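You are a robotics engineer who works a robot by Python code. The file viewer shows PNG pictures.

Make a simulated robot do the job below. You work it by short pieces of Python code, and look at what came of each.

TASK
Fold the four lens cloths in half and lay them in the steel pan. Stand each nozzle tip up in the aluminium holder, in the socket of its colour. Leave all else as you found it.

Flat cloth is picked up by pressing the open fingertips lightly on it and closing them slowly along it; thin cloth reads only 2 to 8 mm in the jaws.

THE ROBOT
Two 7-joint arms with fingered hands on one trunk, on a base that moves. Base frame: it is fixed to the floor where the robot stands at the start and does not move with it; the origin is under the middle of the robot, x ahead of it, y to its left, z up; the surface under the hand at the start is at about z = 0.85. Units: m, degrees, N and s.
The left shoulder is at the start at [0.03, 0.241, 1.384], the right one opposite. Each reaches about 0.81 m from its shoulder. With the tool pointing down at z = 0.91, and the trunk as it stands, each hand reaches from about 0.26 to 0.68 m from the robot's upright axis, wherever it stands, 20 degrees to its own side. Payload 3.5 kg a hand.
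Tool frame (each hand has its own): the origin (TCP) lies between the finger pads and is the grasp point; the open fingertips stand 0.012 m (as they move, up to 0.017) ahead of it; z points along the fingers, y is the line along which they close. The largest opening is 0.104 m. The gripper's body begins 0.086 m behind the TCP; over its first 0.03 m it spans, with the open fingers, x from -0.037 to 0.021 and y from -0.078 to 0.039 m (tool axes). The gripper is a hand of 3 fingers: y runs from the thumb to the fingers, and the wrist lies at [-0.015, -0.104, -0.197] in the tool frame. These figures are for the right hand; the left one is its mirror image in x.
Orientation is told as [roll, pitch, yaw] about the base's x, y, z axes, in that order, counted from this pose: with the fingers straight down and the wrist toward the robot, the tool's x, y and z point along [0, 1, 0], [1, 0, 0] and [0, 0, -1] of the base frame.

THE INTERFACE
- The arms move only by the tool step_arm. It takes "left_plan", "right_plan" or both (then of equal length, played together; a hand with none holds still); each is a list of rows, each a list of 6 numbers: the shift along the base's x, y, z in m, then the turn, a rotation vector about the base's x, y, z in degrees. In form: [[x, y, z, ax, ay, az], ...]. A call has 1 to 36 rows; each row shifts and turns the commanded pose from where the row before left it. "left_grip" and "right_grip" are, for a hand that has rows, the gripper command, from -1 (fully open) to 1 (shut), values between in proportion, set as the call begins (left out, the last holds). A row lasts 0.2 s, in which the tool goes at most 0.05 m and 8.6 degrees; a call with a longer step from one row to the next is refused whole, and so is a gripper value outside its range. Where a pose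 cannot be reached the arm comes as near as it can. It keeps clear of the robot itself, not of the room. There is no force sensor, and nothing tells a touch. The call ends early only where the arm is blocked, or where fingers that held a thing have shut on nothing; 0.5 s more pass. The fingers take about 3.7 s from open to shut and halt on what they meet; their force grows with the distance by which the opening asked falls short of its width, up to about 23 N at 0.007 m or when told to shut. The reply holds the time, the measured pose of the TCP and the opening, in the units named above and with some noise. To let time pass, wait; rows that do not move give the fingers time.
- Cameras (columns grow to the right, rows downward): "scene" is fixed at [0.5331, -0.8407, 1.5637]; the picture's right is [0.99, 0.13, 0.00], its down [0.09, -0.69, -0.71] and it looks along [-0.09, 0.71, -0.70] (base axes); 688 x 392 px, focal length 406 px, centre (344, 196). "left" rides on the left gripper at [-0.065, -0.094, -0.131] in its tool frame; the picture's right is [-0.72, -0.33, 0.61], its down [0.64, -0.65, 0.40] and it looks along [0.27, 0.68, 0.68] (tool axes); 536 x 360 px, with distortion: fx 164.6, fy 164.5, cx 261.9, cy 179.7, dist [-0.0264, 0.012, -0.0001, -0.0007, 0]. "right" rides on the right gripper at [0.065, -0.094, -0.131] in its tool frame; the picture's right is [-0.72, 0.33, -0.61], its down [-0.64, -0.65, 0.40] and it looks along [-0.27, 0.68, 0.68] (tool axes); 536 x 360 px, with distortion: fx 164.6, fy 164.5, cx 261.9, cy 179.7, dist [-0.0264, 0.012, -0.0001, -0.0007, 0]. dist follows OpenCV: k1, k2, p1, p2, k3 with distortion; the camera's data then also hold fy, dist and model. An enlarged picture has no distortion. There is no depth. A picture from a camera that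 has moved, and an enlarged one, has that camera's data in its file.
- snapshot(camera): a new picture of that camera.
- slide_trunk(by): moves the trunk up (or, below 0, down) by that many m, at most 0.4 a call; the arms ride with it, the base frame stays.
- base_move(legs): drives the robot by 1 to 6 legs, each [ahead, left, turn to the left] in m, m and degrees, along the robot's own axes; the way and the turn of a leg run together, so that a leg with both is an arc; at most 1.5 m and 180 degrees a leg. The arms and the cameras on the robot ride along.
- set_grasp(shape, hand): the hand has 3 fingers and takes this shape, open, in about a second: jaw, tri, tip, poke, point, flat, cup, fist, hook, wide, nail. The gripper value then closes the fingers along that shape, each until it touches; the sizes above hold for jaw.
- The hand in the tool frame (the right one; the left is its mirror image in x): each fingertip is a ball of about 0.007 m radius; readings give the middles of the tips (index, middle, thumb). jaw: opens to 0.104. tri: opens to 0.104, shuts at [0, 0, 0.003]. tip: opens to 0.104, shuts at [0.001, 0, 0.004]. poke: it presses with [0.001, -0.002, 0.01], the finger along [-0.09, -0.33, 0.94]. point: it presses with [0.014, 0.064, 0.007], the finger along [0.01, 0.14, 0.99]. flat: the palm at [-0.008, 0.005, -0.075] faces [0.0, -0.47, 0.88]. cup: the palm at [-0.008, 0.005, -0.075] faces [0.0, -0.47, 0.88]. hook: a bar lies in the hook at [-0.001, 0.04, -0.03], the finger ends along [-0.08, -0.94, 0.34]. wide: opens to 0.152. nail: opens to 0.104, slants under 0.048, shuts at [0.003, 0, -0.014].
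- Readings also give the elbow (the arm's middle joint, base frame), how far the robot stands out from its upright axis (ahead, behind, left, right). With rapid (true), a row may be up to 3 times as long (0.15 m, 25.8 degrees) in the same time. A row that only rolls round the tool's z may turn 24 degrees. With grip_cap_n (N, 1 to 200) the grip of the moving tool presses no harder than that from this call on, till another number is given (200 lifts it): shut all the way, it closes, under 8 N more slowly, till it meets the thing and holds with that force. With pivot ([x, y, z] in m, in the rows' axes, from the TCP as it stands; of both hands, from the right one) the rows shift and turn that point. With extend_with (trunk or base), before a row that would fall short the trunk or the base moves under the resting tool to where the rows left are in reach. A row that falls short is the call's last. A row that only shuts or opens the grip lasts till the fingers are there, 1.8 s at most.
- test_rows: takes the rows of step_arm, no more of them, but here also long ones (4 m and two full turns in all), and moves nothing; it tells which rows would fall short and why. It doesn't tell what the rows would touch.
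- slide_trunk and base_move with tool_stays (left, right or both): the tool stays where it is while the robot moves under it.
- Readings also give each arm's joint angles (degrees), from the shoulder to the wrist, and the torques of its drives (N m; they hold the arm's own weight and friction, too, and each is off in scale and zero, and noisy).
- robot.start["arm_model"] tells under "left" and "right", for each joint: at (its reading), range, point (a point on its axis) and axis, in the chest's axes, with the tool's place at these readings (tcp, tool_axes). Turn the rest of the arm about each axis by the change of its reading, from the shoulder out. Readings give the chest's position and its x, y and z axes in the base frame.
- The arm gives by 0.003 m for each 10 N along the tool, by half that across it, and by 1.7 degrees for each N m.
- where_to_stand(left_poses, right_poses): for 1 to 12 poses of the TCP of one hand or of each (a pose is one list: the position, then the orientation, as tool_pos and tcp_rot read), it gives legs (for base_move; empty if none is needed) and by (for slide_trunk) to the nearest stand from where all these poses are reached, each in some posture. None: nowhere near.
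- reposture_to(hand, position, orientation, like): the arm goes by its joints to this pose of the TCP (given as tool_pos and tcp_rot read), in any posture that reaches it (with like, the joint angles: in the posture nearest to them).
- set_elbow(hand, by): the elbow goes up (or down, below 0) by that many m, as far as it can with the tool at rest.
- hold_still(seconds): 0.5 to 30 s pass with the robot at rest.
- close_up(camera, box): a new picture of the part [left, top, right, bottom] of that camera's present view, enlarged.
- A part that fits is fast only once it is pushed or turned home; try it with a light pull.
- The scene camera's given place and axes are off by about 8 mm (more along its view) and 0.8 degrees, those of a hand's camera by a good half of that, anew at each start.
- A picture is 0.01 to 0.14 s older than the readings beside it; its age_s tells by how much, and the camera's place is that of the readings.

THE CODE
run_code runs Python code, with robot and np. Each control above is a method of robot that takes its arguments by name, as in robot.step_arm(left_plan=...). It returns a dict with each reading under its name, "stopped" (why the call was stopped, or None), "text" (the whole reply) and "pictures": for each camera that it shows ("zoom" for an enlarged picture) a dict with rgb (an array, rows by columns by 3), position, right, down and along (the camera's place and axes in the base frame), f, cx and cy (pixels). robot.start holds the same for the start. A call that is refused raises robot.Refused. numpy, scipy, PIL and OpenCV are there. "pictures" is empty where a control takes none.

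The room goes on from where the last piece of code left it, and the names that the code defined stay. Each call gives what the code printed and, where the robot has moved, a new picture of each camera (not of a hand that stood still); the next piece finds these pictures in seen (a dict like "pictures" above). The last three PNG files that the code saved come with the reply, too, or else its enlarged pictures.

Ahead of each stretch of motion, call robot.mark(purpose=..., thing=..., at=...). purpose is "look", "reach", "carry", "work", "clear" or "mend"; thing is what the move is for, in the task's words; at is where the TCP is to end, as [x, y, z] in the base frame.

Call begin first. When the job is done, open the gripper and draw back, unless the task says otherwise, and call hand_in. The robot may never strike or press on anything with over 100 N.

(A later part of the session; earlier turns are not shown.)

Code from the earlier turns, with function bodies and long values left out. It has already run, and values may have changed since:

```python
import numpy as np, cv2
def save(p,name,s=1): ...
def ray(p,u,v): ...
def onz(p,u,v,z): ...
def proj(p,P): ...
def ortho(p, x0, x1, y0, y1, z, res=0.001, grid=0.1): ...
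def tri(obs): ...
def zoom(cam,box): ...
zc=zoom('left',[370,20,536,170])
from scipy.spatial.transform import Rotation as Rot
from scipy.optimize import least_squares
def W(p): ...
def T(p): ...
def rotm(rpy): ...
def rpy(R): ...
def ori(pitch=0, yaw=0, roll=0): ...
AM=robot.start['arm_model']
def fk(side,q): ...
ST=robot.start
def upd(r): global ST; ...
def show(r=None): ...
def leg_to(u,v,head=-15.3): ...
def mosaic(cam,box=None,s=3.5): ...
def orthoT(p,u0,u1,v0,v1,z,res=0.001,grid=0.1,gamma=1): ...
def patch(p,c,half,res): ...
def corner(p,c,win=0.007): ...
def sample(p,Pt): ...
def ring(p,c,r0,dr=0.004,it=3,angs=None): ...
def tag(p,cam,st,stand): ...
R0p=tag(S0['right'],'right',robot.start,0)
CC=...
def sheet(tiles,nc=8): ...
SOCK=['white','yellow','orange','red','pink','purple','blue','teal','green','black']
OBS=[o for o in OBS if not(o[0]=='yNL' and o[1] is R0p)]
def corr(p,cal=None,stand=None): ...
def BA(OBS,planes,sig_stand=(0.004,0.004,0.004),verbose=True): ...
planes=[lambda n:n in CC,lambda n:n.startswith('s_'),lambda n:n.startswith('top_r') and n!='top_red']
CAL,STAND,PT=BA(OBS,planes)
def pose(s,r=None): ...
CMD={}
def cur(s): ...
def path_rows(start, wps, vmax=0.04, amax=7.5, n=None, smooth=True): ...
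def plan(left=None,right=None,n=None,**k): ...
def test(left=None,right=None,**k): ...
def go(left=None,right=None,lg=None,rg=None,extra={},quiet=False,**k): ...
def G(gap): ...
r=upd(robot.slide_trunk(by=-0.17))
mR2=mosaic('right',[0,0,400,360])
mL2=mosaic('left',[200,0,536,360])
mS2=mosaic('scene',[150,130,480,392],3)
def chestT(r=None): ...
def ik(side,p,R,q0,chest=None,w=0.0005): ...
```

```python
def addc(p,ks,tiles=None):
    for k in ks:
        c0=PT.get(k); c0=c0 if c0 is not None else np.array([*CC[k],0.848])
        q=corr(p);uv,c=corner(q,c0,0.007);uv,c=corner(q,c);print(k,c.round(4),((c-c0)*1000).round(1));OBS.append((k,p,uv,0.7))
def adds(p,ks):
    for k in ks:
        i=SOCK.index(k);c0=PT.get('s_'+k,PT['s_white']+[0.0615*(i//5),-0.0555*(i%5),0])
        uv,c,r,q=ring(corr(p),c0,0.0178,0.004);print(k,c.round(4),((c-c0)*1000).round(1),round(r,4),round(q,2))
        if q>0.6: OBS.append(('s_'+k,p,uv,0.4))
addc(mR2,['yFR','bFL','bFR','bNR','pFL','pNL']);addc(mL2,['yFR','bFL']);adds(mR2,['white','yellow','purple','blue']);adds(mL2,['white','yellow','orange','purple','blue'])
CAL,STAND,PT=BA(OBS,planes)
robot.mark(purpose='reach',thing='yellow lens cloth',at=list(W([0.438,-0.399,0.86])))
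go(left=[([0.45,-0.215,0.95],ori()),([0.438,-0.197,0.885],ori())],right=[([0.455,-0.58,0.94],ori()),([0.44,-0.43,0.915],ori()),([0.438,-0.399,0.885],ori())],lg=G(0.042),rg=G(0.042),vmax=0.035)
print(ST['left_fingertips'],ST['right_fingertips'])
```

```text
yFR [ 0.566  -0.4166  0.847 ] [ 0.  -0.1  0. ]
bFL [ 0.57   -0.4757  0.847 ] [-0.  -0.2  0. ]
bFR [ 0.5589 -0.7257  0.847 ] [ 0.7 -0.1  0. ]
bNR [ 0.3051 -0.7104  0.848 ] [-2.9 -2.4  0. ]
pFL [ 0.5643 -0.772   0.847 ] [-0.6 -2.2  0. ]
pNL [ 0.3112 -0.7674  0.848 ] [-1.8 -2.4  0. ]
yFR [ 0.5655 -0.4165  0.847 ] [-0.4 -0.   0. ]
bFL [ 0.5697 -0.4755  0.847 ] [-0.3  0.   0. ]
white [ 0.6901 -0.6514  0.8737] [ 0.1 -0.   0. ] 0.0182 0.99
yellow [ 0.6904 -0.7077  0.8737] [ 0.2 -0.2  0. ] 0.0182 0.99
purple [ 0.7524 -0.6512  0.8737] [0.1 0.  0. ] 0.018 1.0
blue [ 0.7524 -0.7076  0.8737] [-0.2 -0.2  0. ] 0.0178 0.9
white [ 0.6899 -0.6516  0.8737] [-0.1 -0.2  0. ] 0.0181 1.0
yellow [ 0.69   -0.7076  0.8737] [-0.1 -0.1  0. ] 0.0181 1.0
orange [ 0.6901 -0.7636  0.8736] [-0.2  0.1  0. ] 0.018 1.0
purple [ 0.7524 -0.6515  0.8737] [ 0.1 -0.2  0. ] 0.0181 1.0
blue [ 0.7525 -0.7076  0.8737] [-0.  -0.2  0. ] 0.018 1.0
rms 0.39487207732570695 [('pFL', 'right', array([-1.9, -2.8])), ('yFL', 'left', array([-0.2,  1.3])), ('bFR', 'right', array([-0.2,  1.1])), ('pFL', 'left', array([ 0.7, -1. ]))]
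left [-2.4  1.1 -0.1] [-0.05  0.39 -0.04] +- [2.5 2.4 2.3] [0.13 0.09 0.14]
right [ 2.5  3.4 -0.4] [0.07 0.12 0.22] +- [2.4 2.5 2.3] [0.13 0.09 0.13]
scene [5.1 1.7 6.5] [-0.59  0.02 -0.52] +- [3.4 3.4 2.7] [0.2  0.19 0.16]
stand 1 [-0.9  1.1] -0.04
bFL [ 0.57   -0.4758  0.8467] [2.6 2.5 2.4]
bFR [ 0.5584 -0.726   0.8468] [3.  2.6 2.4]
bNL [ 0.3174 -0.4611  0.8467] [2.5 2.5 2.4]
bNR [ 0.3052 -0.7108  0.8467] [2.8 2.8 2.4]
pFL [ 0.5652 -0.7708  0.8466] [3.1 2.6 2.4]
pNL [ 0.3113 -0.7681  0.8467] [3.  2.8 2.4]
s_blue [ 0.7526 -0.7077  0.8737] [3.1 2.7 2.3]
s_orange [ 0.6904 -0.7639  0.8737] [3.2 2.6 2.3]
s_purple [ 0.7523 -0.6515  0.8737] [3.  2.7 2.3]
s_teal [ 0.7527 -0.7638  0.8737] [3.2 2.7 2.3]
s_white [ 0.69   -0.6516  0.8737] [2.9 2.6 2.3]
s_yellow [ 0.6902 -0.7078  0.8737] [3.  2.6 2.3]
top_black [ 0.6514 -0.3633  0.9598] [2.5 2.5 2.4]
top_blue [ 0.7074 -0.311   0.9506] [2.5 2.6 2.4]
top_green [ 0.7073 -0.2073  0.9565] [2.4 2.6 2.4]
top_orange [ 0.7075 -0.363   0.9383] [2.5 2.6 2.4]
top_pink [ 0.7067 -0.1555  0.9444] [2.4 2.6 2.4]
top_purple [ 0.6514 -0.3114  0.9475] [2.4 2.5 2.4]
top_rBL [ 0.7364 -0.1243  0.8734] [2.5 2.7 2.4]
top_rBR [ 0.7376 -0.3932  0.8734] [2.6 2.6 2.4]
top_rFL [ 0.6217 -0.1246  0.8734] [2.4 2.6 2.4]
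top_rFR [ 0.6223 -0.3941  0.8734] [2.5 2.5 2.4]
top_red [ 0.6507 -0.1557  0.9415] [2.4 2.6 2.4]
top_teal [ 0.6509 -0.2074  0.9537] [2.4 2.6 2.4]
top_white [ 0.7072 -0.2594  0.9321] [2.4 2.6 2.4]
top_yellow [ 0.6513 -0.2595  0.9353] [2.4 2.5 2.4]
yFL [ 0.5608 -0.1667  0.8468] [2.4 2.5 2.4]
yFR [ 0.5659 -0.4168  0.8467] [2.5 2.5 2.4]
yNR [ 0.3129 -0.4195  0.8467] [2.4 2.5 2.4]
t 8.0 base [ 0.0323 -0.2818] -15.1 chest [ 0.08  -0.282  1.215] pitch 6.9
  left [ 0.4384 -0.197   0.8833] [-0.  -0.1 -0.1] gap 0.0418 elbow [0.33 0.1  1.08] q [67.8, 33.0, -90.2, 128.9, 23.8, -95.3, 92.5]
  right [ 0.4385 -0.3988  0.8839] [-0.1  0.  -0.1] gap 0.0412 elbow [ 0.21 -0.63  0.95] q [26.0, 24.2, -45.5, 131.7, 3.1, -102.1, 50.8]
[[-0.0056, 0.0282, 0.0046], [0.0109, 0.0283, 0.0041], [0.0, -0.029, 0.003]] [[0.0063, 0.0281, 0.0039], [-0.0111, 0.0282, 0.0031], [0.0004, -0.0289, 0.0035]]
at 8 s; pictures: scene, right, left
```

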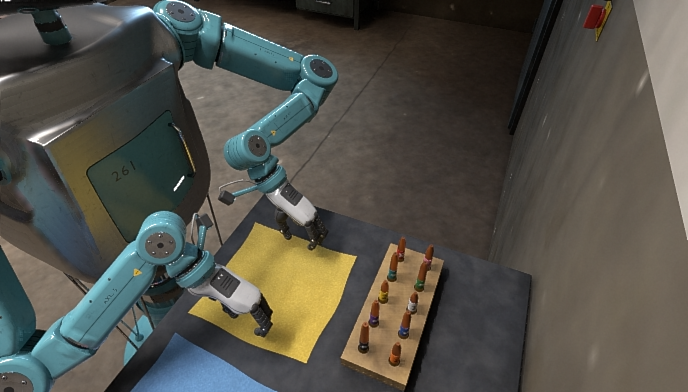

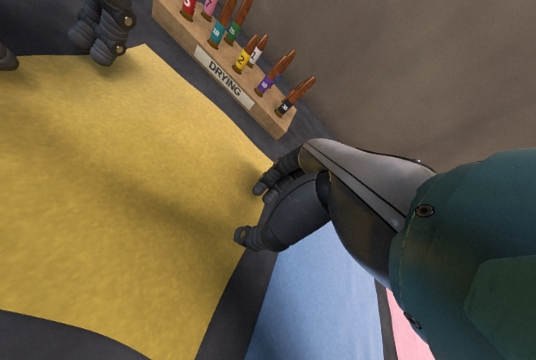

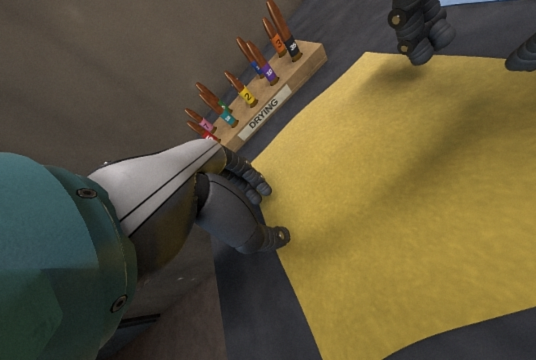

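```python
def tipsW(s,r=None):
    r=r or ST;p,R=pose(s,r);return np.array(r[s+'_fingertips'])@R.T+p
def drawball(im,p,P,rad,col=(0,255,0),sc=1):
    d=P-p['position'];d/=np.linalg.norm(d);a=np.cross(d,[0,0,1.]);a/=np.linalg.norm(a);b=np.cross(d,a)
    an=np.linspace(0,2*np.pi,24);uv=(proj(p,P+rad*(np.outer(np.cos(an),a)+np.outer(np.sin(an),b)))+.5)*sc-.5
    for q in uv:
        if abs(q).max()<5000: cv2.circle(im,(int(round(q[0])),int(round(q[1]))),1,col,-1)
def zoom_at(cam,P,half=45,stand=None):
    base=robot.snapshot(camera=cam)['pictures'][cam];u,v=proj(base,P);Wd,Ht=(688,392) if cam=='scene' else (536,360)
    hw=half;hh=half*Ht/Wd;u=np.clip(u,hw,Wd-hw);v=np.clip(v,hh,Ht-hh)
    p=zoom(cam,[u-hw,v-hh,u+hw,v+hh]);p['cam']=cam;p['st']=ST;p['stand']=0 if cam=='scene' else (CURSTAND if stand is None else stand);return p
CURSTAND=1
def big(p,sc=1.5,gamma=1):
    im=cv2.resize(p['rgb'],None,fx=sc,fy=sc,interpolation=cv2.INTER_CUBIC)
    return (255*(im/255.)**gamma).astype('uint8')
tl=[];ZT={}
for cam,s in(('right','right'),('left','left'),('right','left'),('left','right')):
    tp=tipsW(s);p=zoom_at(cam,tp.mean(0),60 if cam==s else 85);p['stand']=None;ZT[cam,s]=p;im=big(p,1.5,0.6)
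    for P in tp: drawball(im,corr(p),P,0.007,sc=1.5)
    tl.append(im)
save(sheet(tl,2),'a.png')
mR3=mosaic('right',[0,0,330,360]);mL3=mosaic('left',[170,0,536,360]);mR3['stand']=mL3['stand']=1
ims=[]
for m in(mL3,mR3):
    im=orthoT(corr(m),0.27,0.6,-0.46,-0.13,0.847,0.0005,0.05)
    for s in('left','right'):
        for P in tipsW(s): q=T(P);cv2.circle(im,(int((-0.13-q[1])/.0005),int((0.6-q[0])/.0005)),14,(255,0,0),1)
    ims.append(im)
save(np.hstack(ims),'b.png')
```

```text
at 8 s; pictures: a.png, b.png
```

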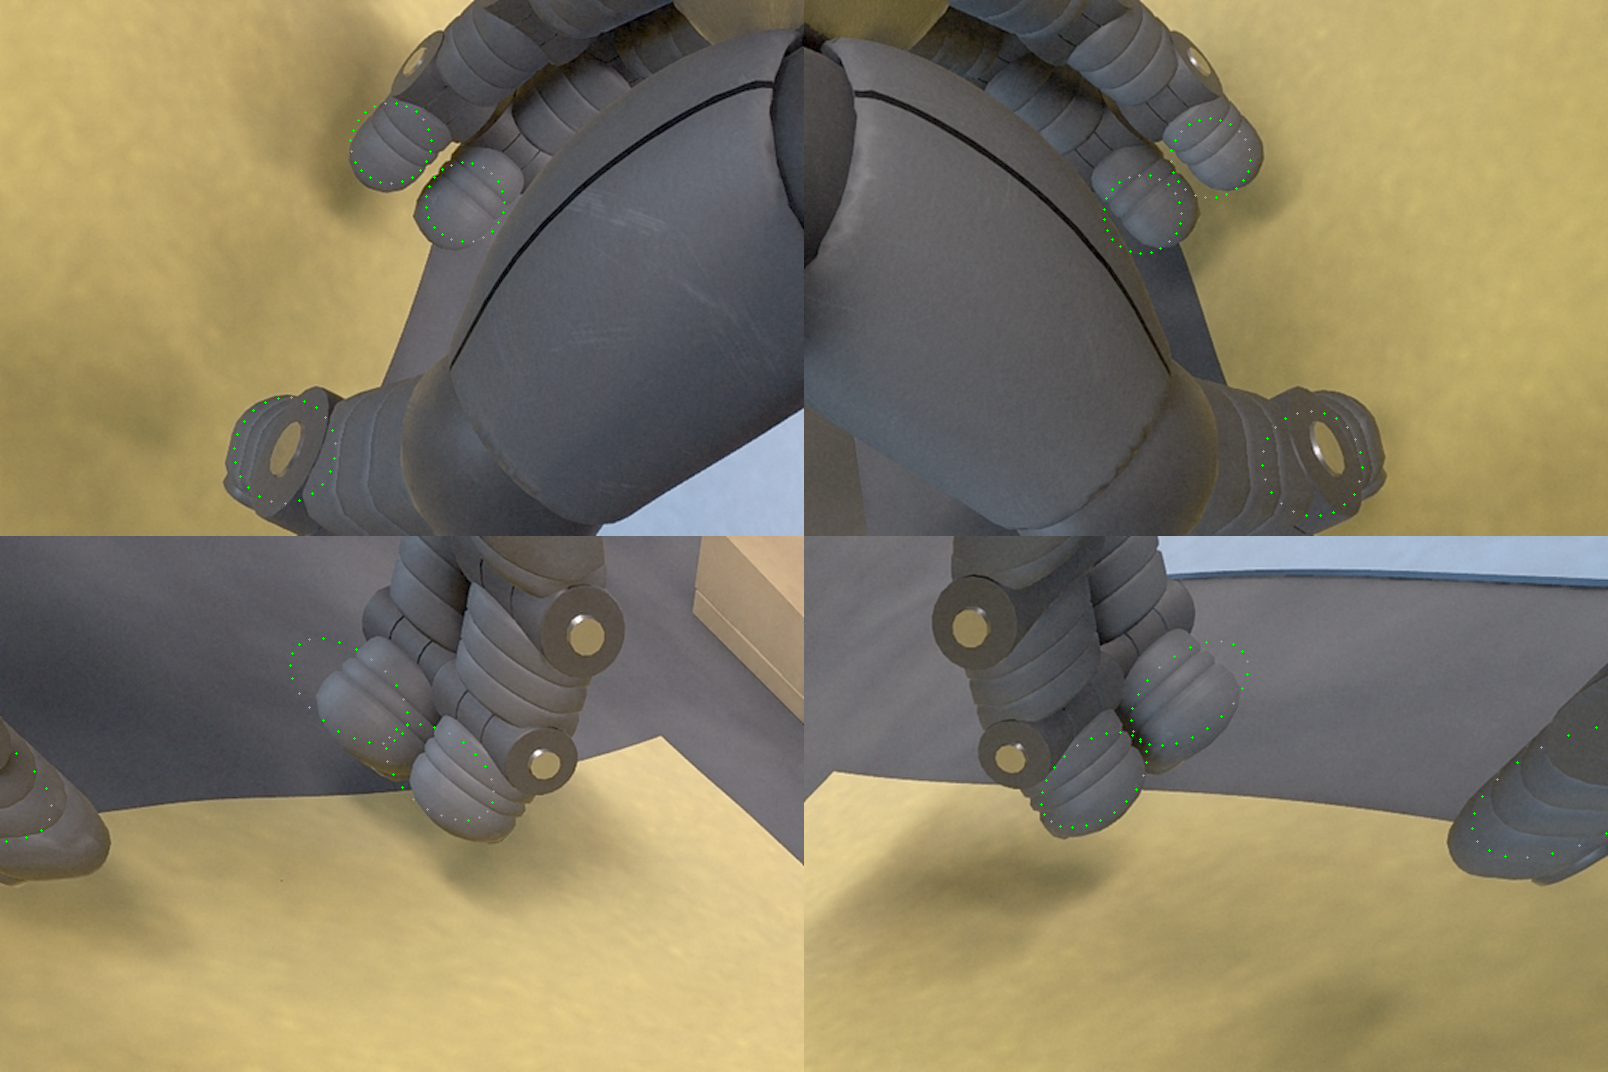

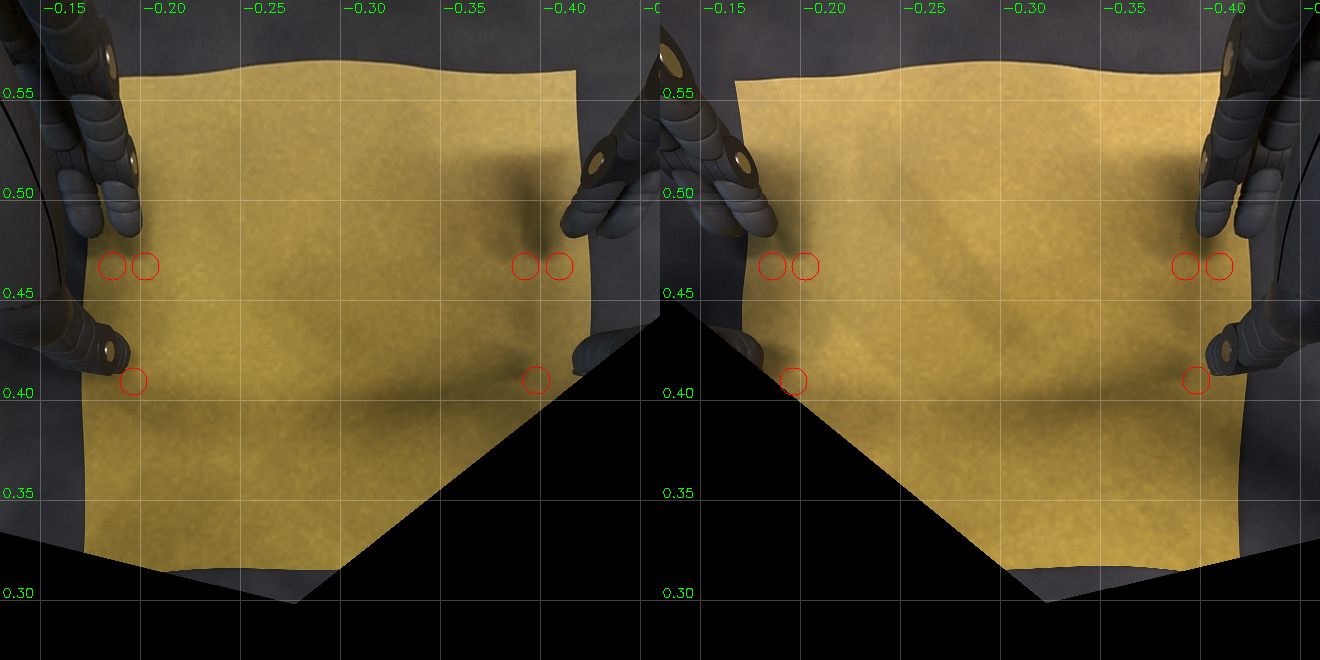

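```python
CMD.clear()
print(ST['left_joint torques'],ST['right_joint torques'])
go(left=[([0.4385,-0.197,0.859],ori())],right=[([0.4385,-0.399,0.859],ori())],n=4)
print(ST['left_fingertips'],ST['right_fingertips']);print(ST['left_joint torques'],ST['right_joint torques'])
tl=[]
for cam,s in(('right','left'),('left','right')):
    tp=tipsW(s);p=zoom_at(cam,tp.mean(0),100);tl.append(big(p,1.5,0.6))
save(sheet(tl,2),'a.png')
```

```text
[10.38, -0.15, 5.21, 2.9, -0.64, 0.1, 0.02] [6.2, 0.02, 3.35, 4.55, -0.37, 0.52, -0.04]
t 9.3 base [ 0.0323 -0.2818] -15.1 chest [ 0.079 -0.282  1.215] pitch 6.9
  left [ 0.4395 -0.197   0.8626] [ 0.2 -0.2  0.4] gap 0.0427 elbow [0.33 0.1  1.07] q [65.5, 32.6, -91.6, 126.2, 20.6, -93.3, 92.8]
  right [ 0.4387 -0.399   0.8626] [-0.1 -0.3 -0.1] gap 0.0416 elbow [ 0.2  -0.63  0.95] q [23.7, 25.2, -46.4, 129.3, 1.2, -97.3, 51.5]
[[-0.0056, 0.0282, 0.0046], [0.0108, 0.0267, 0.0028], [0.0, -0.029, 0.003]] [[0.0063, 0.0281, 0.0039], [-0.0111, 0.0282, 0.0031], [0.0004, -0.0289, 0.0035]]
[6.84, -0.3, 3.33, 1.73, 0.58, 0.22, -0.03] [4.3, 0.11, 1.98, 2.61, 0.18, -0.26, -0.1]
at 9 s; pictures: scene, right, left, a.png
```

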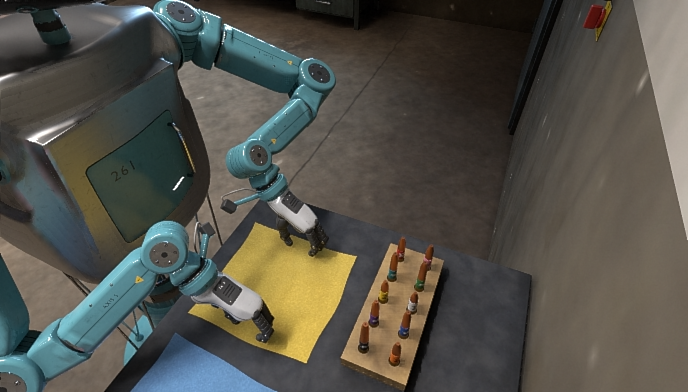

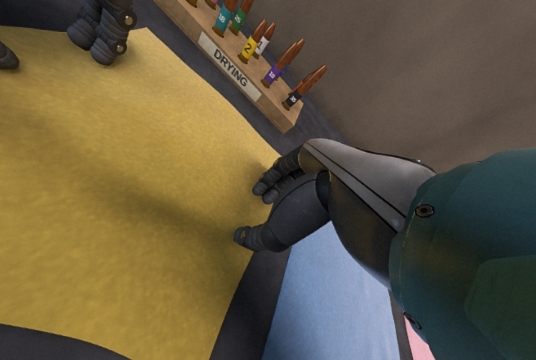

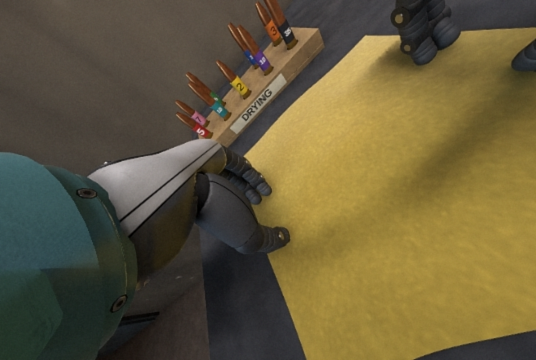

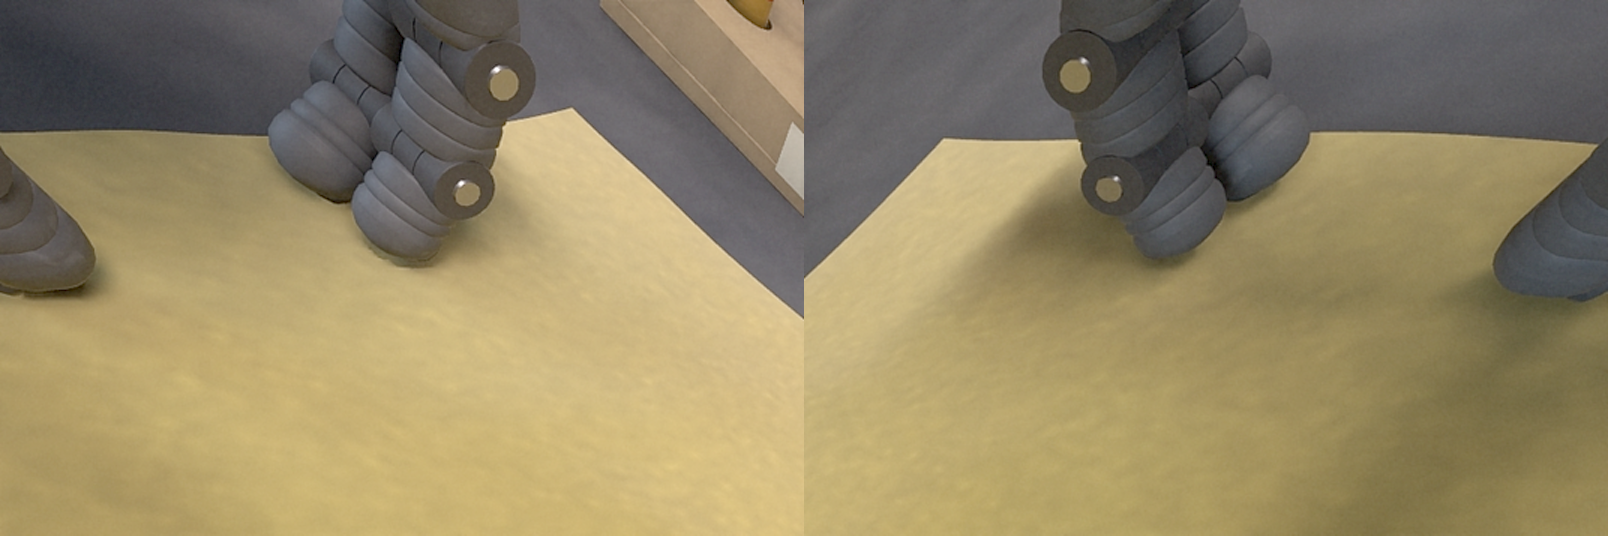

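```python
robot.mark(purpose='work',thing='yellow lens cloth',at=list(W([0.4385,-0.399,0.861])))
go(left=[([0.4385,-0.197,0.8605],ori())],right=[([0.4385,-0.399,0.8605],ori())],n=8,lg=1,rg=1)
print(ST['left_fingertips'],ST['right_fingertips']);print(ST['left_joint torques'],ST['right_joint torques'])
def crossview(half=110):
    tl=[]
    for cam,s in(('right','left'),('left','right')):
        tp=tipsW(s);p=zoom_at(cam,tp.mean(0),half);tl.append(big(p,1.3,0.7))
    save(sheet(tl,2),'a.png')
crossview();save(zoom('scene',[160,190,400,380]),'b.png',1.5)
```

```text
t 12.8 base [ 0.0323 -0.2818] -15.1 chest [ 0.08  -0.282  1.214] pitch 6.9
  left [ 0.4388 -0.1965  0.8624] [0.2 0.2 0.5] gap 0.0074 elbow [0.33 0.1  1.07] q [65.4, 32.7, -91.5, 126.4, 21.0, -93.5, 92.8]
  right [ 0.4381 -0.3991  0.8613] [-0.1  0.  -0.1] gap 0.0004 elbow [ 0.2  -0.63  0.95] q [23.5, 25.2, -46.4, 129.3, 1.3, -97.4, 51.5]
[[-0.0055, 0.0111, 0.0032], [0.0111, 0.0036, 0.0012], [-0.0023, -0.0014, -0.0015]] [[0.0057, -0.0018, 0.0032], [-0.0107, 0.0059, 0.0022], [-0.0027, -0.0004, -0.0014]]
[8.9, -0.88, 4.59, 2.98, 0.07, 0.04, -0.17] [5.39, -0.23, 2.7, 4.17, -0.21, 0.39, -0.04]
at 13 s; pictures: scene, right, left, a.png, b.png
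```

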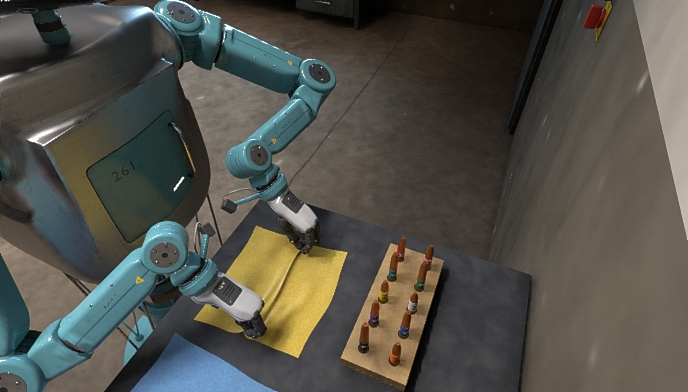

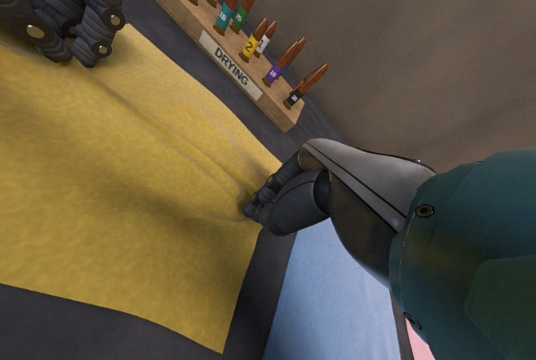

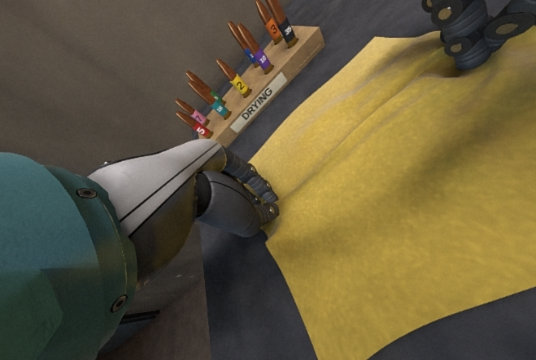

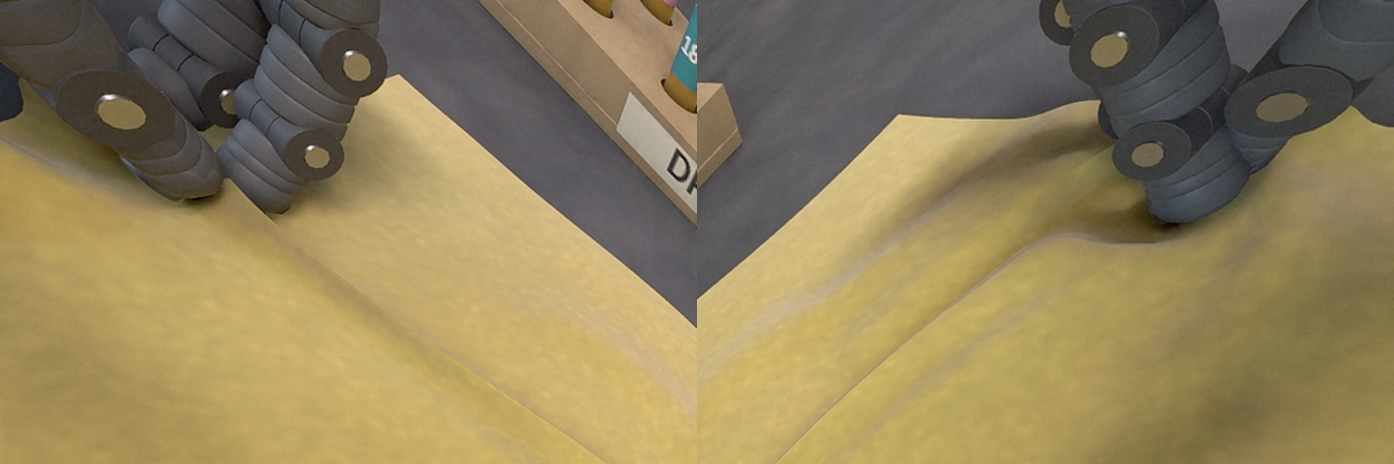

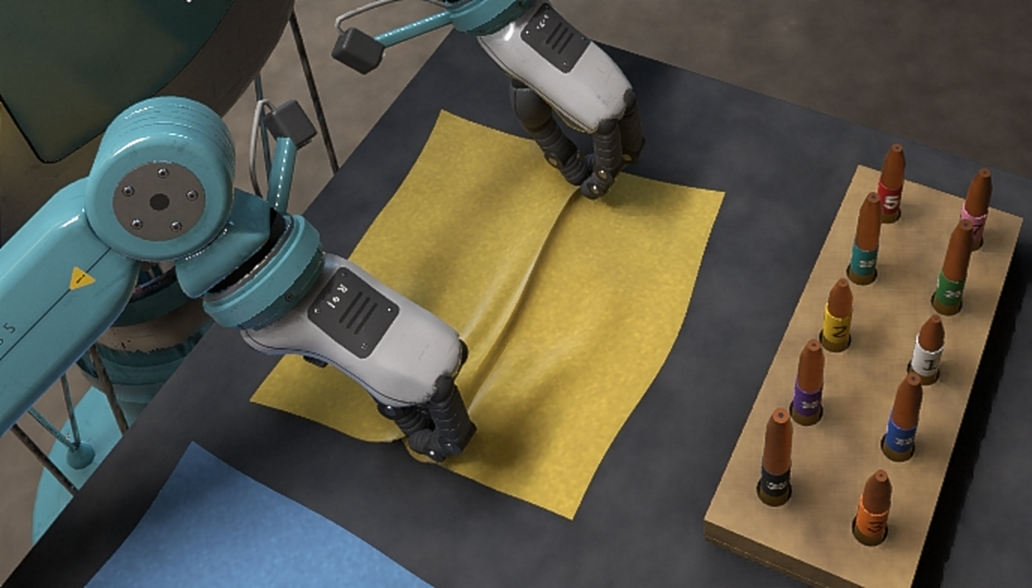

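```python
robot.mark(purpose='work',thing='yellow lens cloth',at=list(W([0.4385,-0.399,0.90])))
go(left=[([0.4385,-0.197,0.895],ori())],right=[([0.4385,-0.399,0.895],ori())],n=4)
print(ST['left_fingertips'],ST['right_fingertips'])
crossview();save(zoom('scene',[160,190,400,380]),'b.png',1.5)
```

```text
t 14.6 base [ 0.0323 -0.2818] -15.1 chest [ 0.08  -0.282  1.215] pitch 6.9
  left [ 0.4382 -0.1963  0.8954] [0.2 0.2 0.4] gap 0.0 elbow [0.34 0.1  1.09] q [68.7, 32.7, -88.8, 129.8, 25.9, -97.3, 92.5]
  right [ 0.4379 -0.399   0.895 ] [-0.1  0.  -0.1] gap 0.0 elbow [ 0.21 -0.62  0.95] q [26.7, 23.6, -44.6, 132.9, 3.7, -104.2, 50.0]
[[-0.004, 0.0067, 0.0027], [0.0117, -0.0004, 0.0024], [0.0026, 0.0063, -0.0029]] [[0.007, -0.0031, 0.0021], [-0.0115, 0.0074, 0.0028], [-0.0036, 0.001, -0.0007]]
at 15 s; pictures: scene, right, left, a.png, b.png
```

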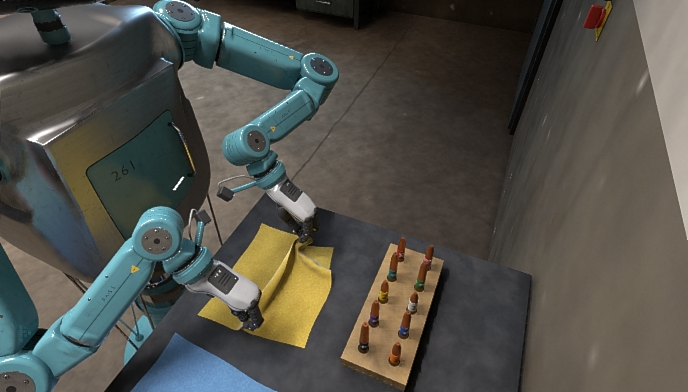

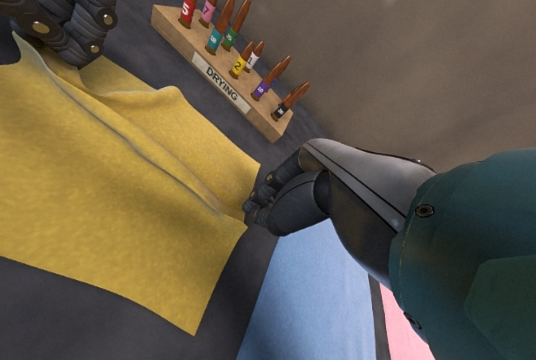

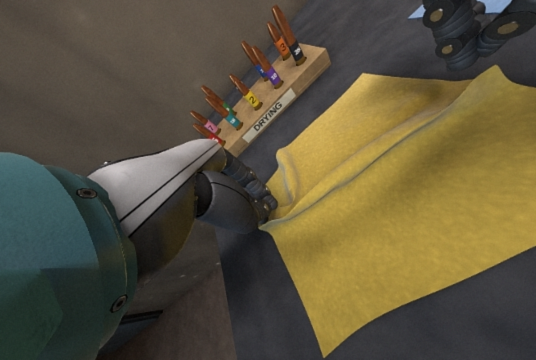

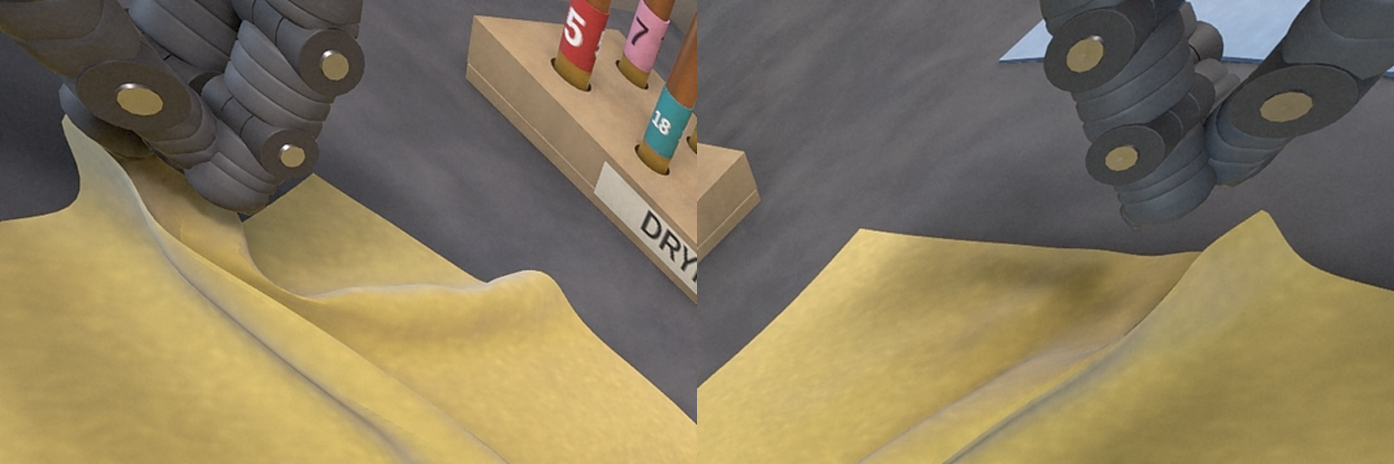

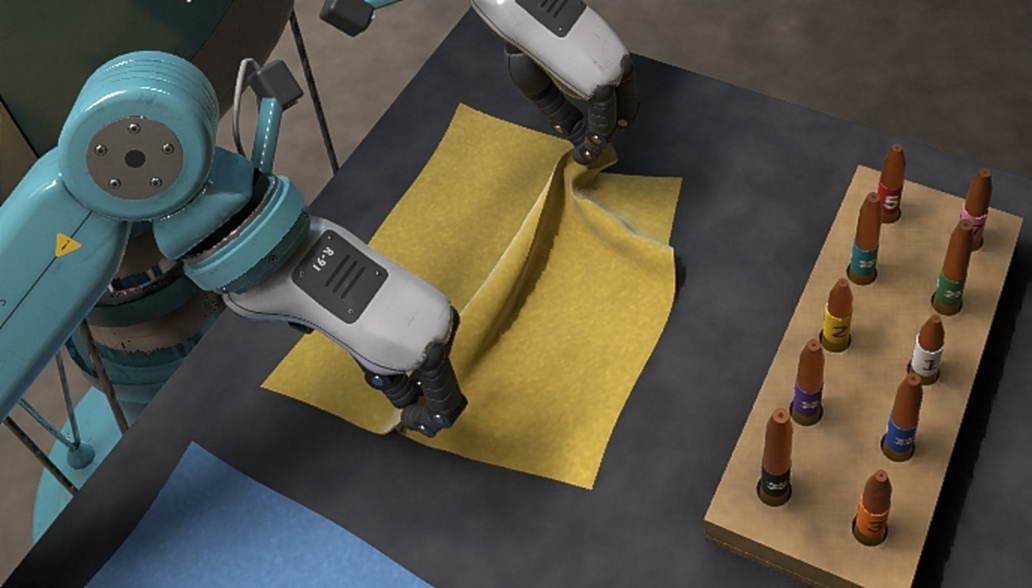

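```python
mR4=mosaic('right',[0,0,330,360]);mL4=mosaic('left',[170,0,536,360]);mR4['stand']=mL4['stand']=1
mS4=mosaic('scene',[170,200,370,370],5);mS4['stand']=0
save(np.hstack([orthoT(corr(m),0.28,0.6,-0.46,-0.13,0.848,0.0006,0.05) for m in(mL4,mR4,mS4)]),'a.png')
p1=zoom_at('right',tipsW('left').mean(0),70);p2=zoom_at('left',tipsW('left').mean(0),60);p3=zoom_at('scene',tipsW('left').mean(0),58)
save(np.hstack([big(p1,1.5,.7),big(p2,1.5,.7)]),'b.png');save(big(p3,1.5,.7),'c.png')
```

```text
at 15 s; pictures: a.png, b.png, c.png
```

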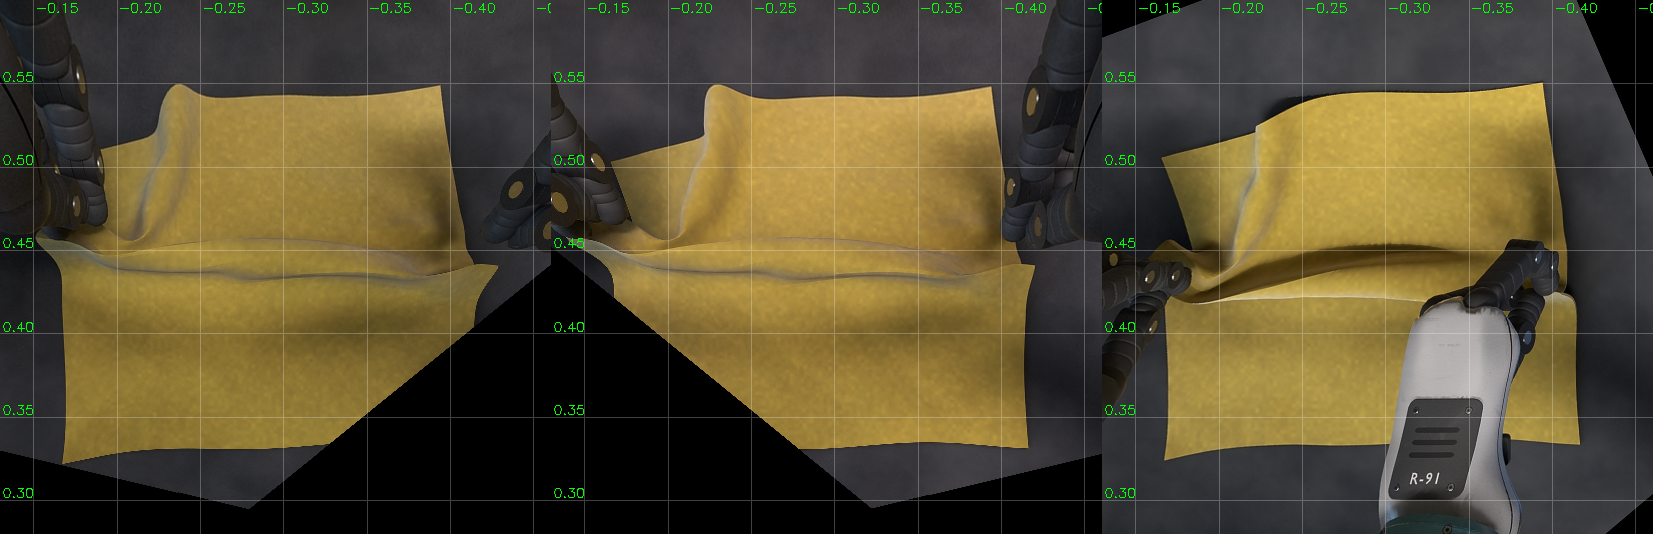

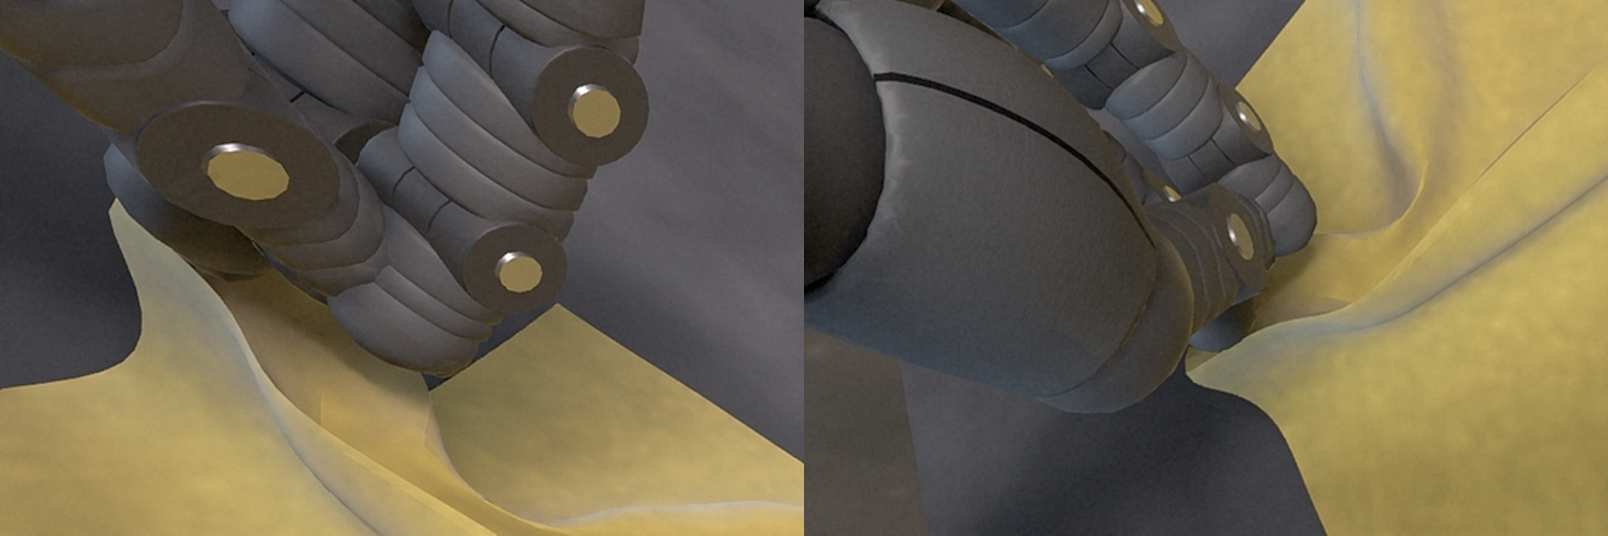

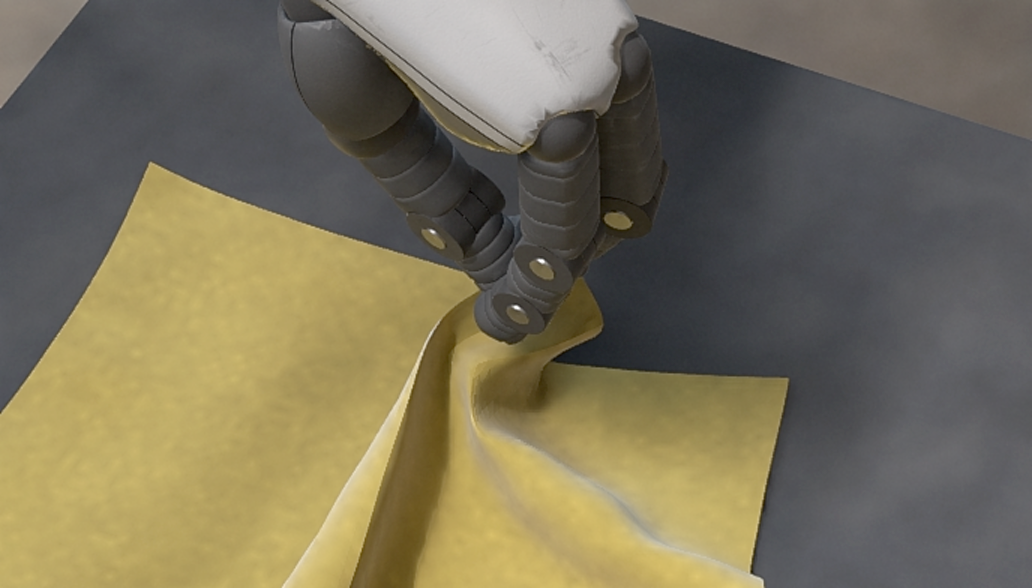

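```python
robot.mark(purpose='mend',thing='yellow lens cloth',at=list(W([0.436,-0.388,0.861])))
go(left=[([0.4385,-0.197,0.895],ori())],right=[([0.437,-0.388,0.892],ori())],n=4,lg=G(0.055),rg=G(0.055))
print(ST['left_fingertips'],ST['right_fingertips'])
def look3(u0=0.28,u1=0.6,v0=-0.46,v1=-0.13,z=0.848,scene=True,res=0.0006):
    global mR,mL,mS
    mR=mosaic('right',[0,0,330,360]);mL=mosaic('left',[170,0,536,360]);mR['stand']=mL['stand']=CURSTAND
    ms=[mL,mR]
    if scene: mS=mosaic('scene',[170,200,370,370],5);mS['stand']=0;ms.append(mS)
    ims=[]
    for m in ms:
        im=orthoT(corr(m),u0,u1,v0,v1,z,res,0.05)
        for s in('left','right'):
            for P in tipsW(s): q=T(P);cv2.circle(im,(int((v1-q[1])/res),int((u1-q[0])/res)),int(0.007/res),(255,0,0),1)
        ims.append(im)
    save(np.hstack(ims),'b.png')
look3();crossview();save(mS,'c.png',0.9)
```

```text
t 16.2 base [ 0.0323 -0.2818] -15.1 chest [ 0.079 -0.282  1.216] pitch 6.9
  left [ 0.438  -0.1965  0.8953] [0.2 0.3 0.4] gap 0.0538 elbow [0.34 0.1  1.09] q [68.7, 32.7, -88.8, 129.7, 26.0, -97.2, 92.4]
  right [ 0.4371 -0.3877  0.8921] [-0.1  0.  -0.1] gap 0.0551 elbow [ 0.22 -0.61  0.95] q [27.0, 21.7, -46.3, 131.7, 2.0, -104.6, 50.5]
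[[-0.0061, 0.0352, 0.0038], [0.0106, 0.0342, 0.0038], [0.0009, -0.0355, 0.003]] [[0.0064, 0.0341, 0.0038], [-0.0121, 0.0348, 0.0037], [-0.0014, -0.0363, 0.0032]]
at 16 s; pictures: scene, right, left, b.png, a.png, c.png
```

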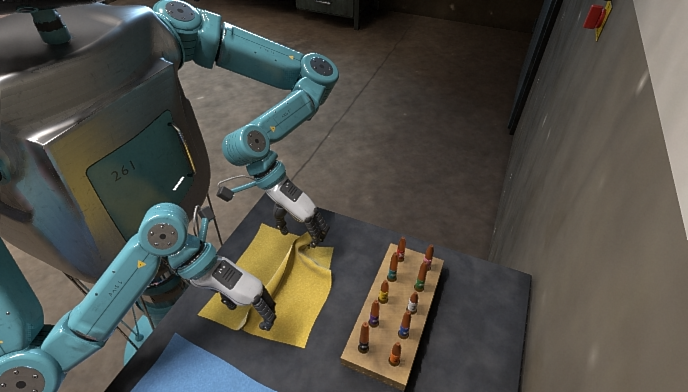

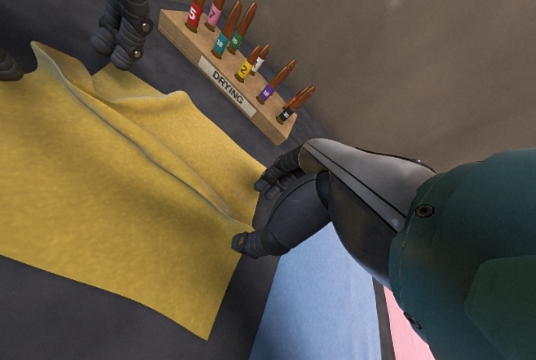

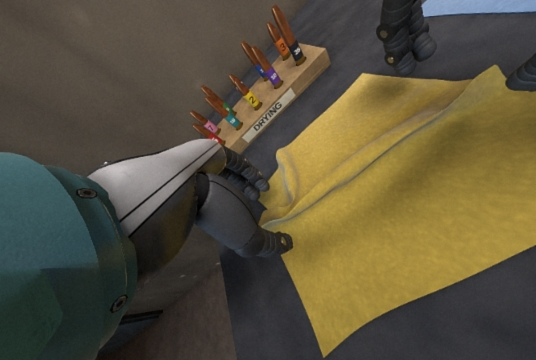

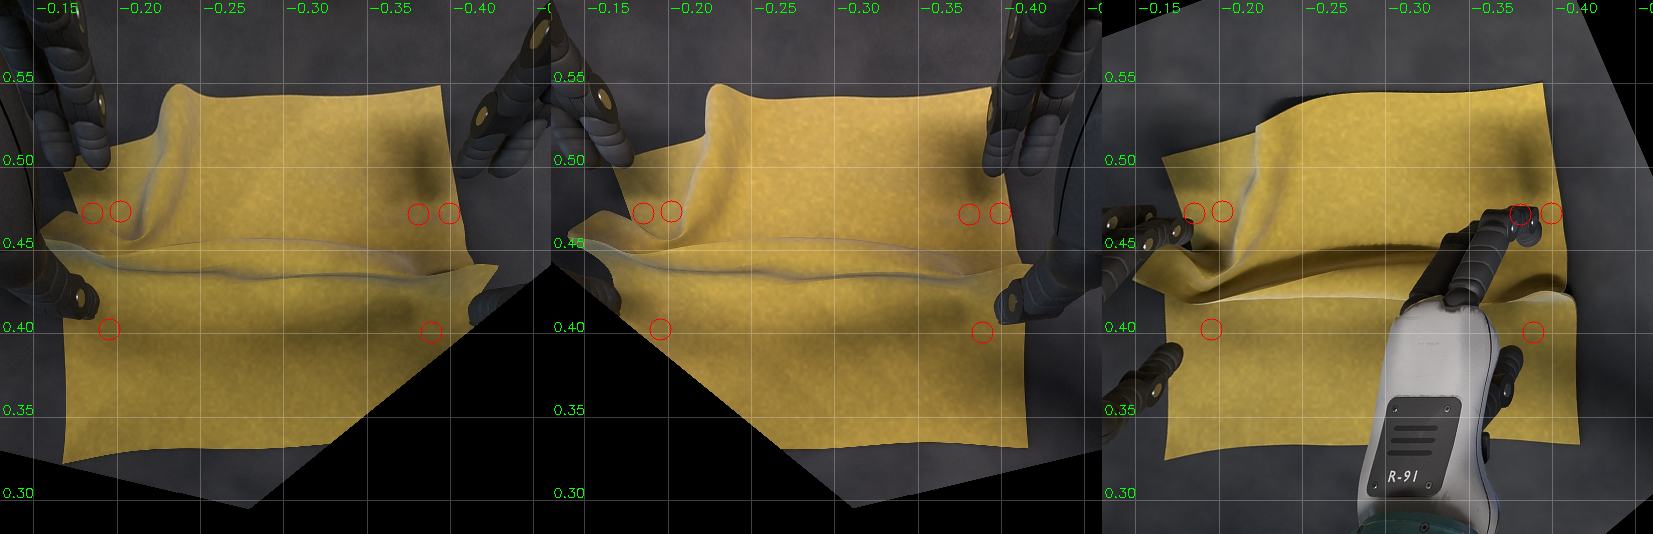

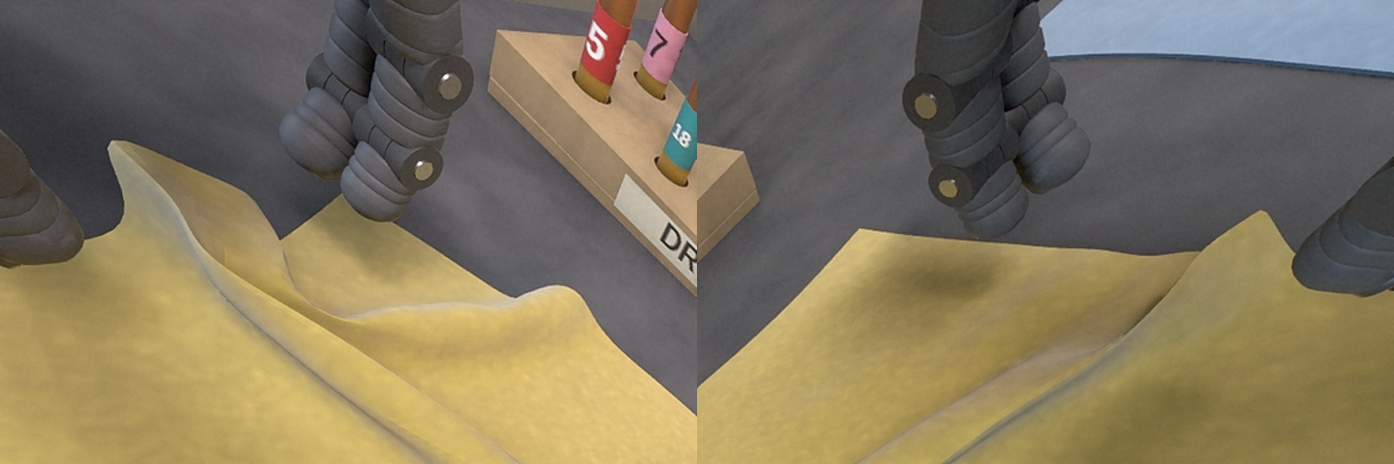

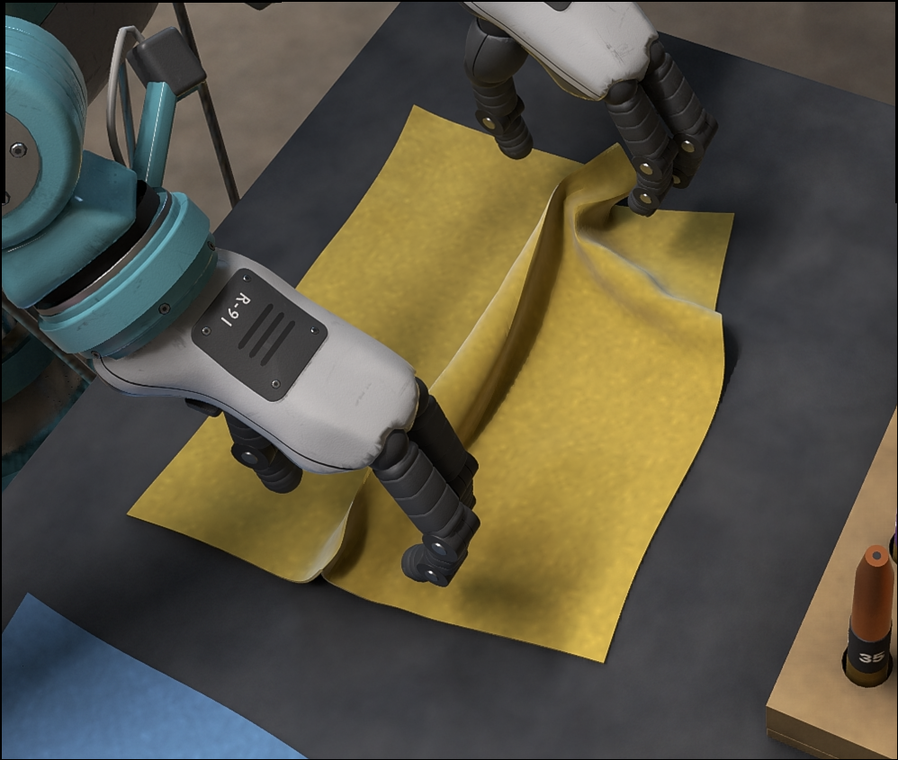

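```python
go(left=[([0.433,-0.197,0.885],ori(4)),([0.433,-0.197,0.863],ori(4))],right=[([0.440,-0.384,0.882],ori()),([0.440,-0.384,0.8612],ori())],n=5)
print(ST['left_joint torques'],ST['right_joint torques'])
go(left=[([0.433,-0.197,0.862],ori(4))],right=[([0.440,-0.384,0.8612],ori())],n=10,lg=1,rg=1,extra=dict(grip_cap_n=8))
print(ST['left_fingertips'],ST['right_fingertips']);print(ST['left_joint torques'],ST['right_joint torques'])
crossview();save(zoom('scene',[180,205,370,365]),'b.png',1.5)
```

```text
t 17.7 base [ 0.0323 -0.2818] -15.1 chest [ 0.079 -0.282  1.216] pitch 6.9
  left [ 0.433  -0.1971  0.8649] [ 0.1 -3.9 -0.1] gap 0.054 elbow [0.33 0.1  1.07] q [64.4, 32.8, -93.8, 128.9, 14.7, -95.1, 94.6]
  right [ 0.4394 -0.3836  0.8628] [-0.1 -0.1 -0.1] gap 0.0553 elbow [ 0.2  -0.62  0.94] q [24.4, 22.2, -47.9, 127.7, -0.5, -98.5, 51.5]
[8.39, 0.38, 4.5, 2.38, -0.11, 0.02, -0.12] [5.3, -0.34, 2.47, 4.08, -0.16, 0.24, -0.02]
t 22.5 base [ 0.0323 -0.2818] -15.1 chest [ 0.079 -0.282  1.216] pitch 6.9
  left [ 0.4329 -0.1969  0.8637] [ 0.1 -3.9 -0.1] gap 0.0013 elbow [0.33 0.1  1.07] q [64.3, 32.8, -94.0, 128.8, 14.5, -94.9, 94.7]
  right [ 0.4387 -0.3838  0.8634] [0. 0. 0.] gap 0.0 elbow [ 0.2  -0.62  0.94] q [24.4, 22.3, -47.8, 127.9, -0.3, -98.6, 51.5]
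[[-0.0055, -0.0051, 0.0017], [0.0111, -0.0041, 0.0024], [0.0001, -0.0184, 0.0018]] [[0.0073, 0.0064, 0.0051], [-0.0101, 0.0083, 0.0033], [-0.0002, -0.0069, 0.0041]]
[9.49, 0.81, 5.07, 2.21, -0.39, -0.21, -0.21] [5.12, 0.37, 2.72, 2.72, -0.37, 0.15, -0.09]
at 22 s; pictures: scene, right, left, a.png, b.png
```

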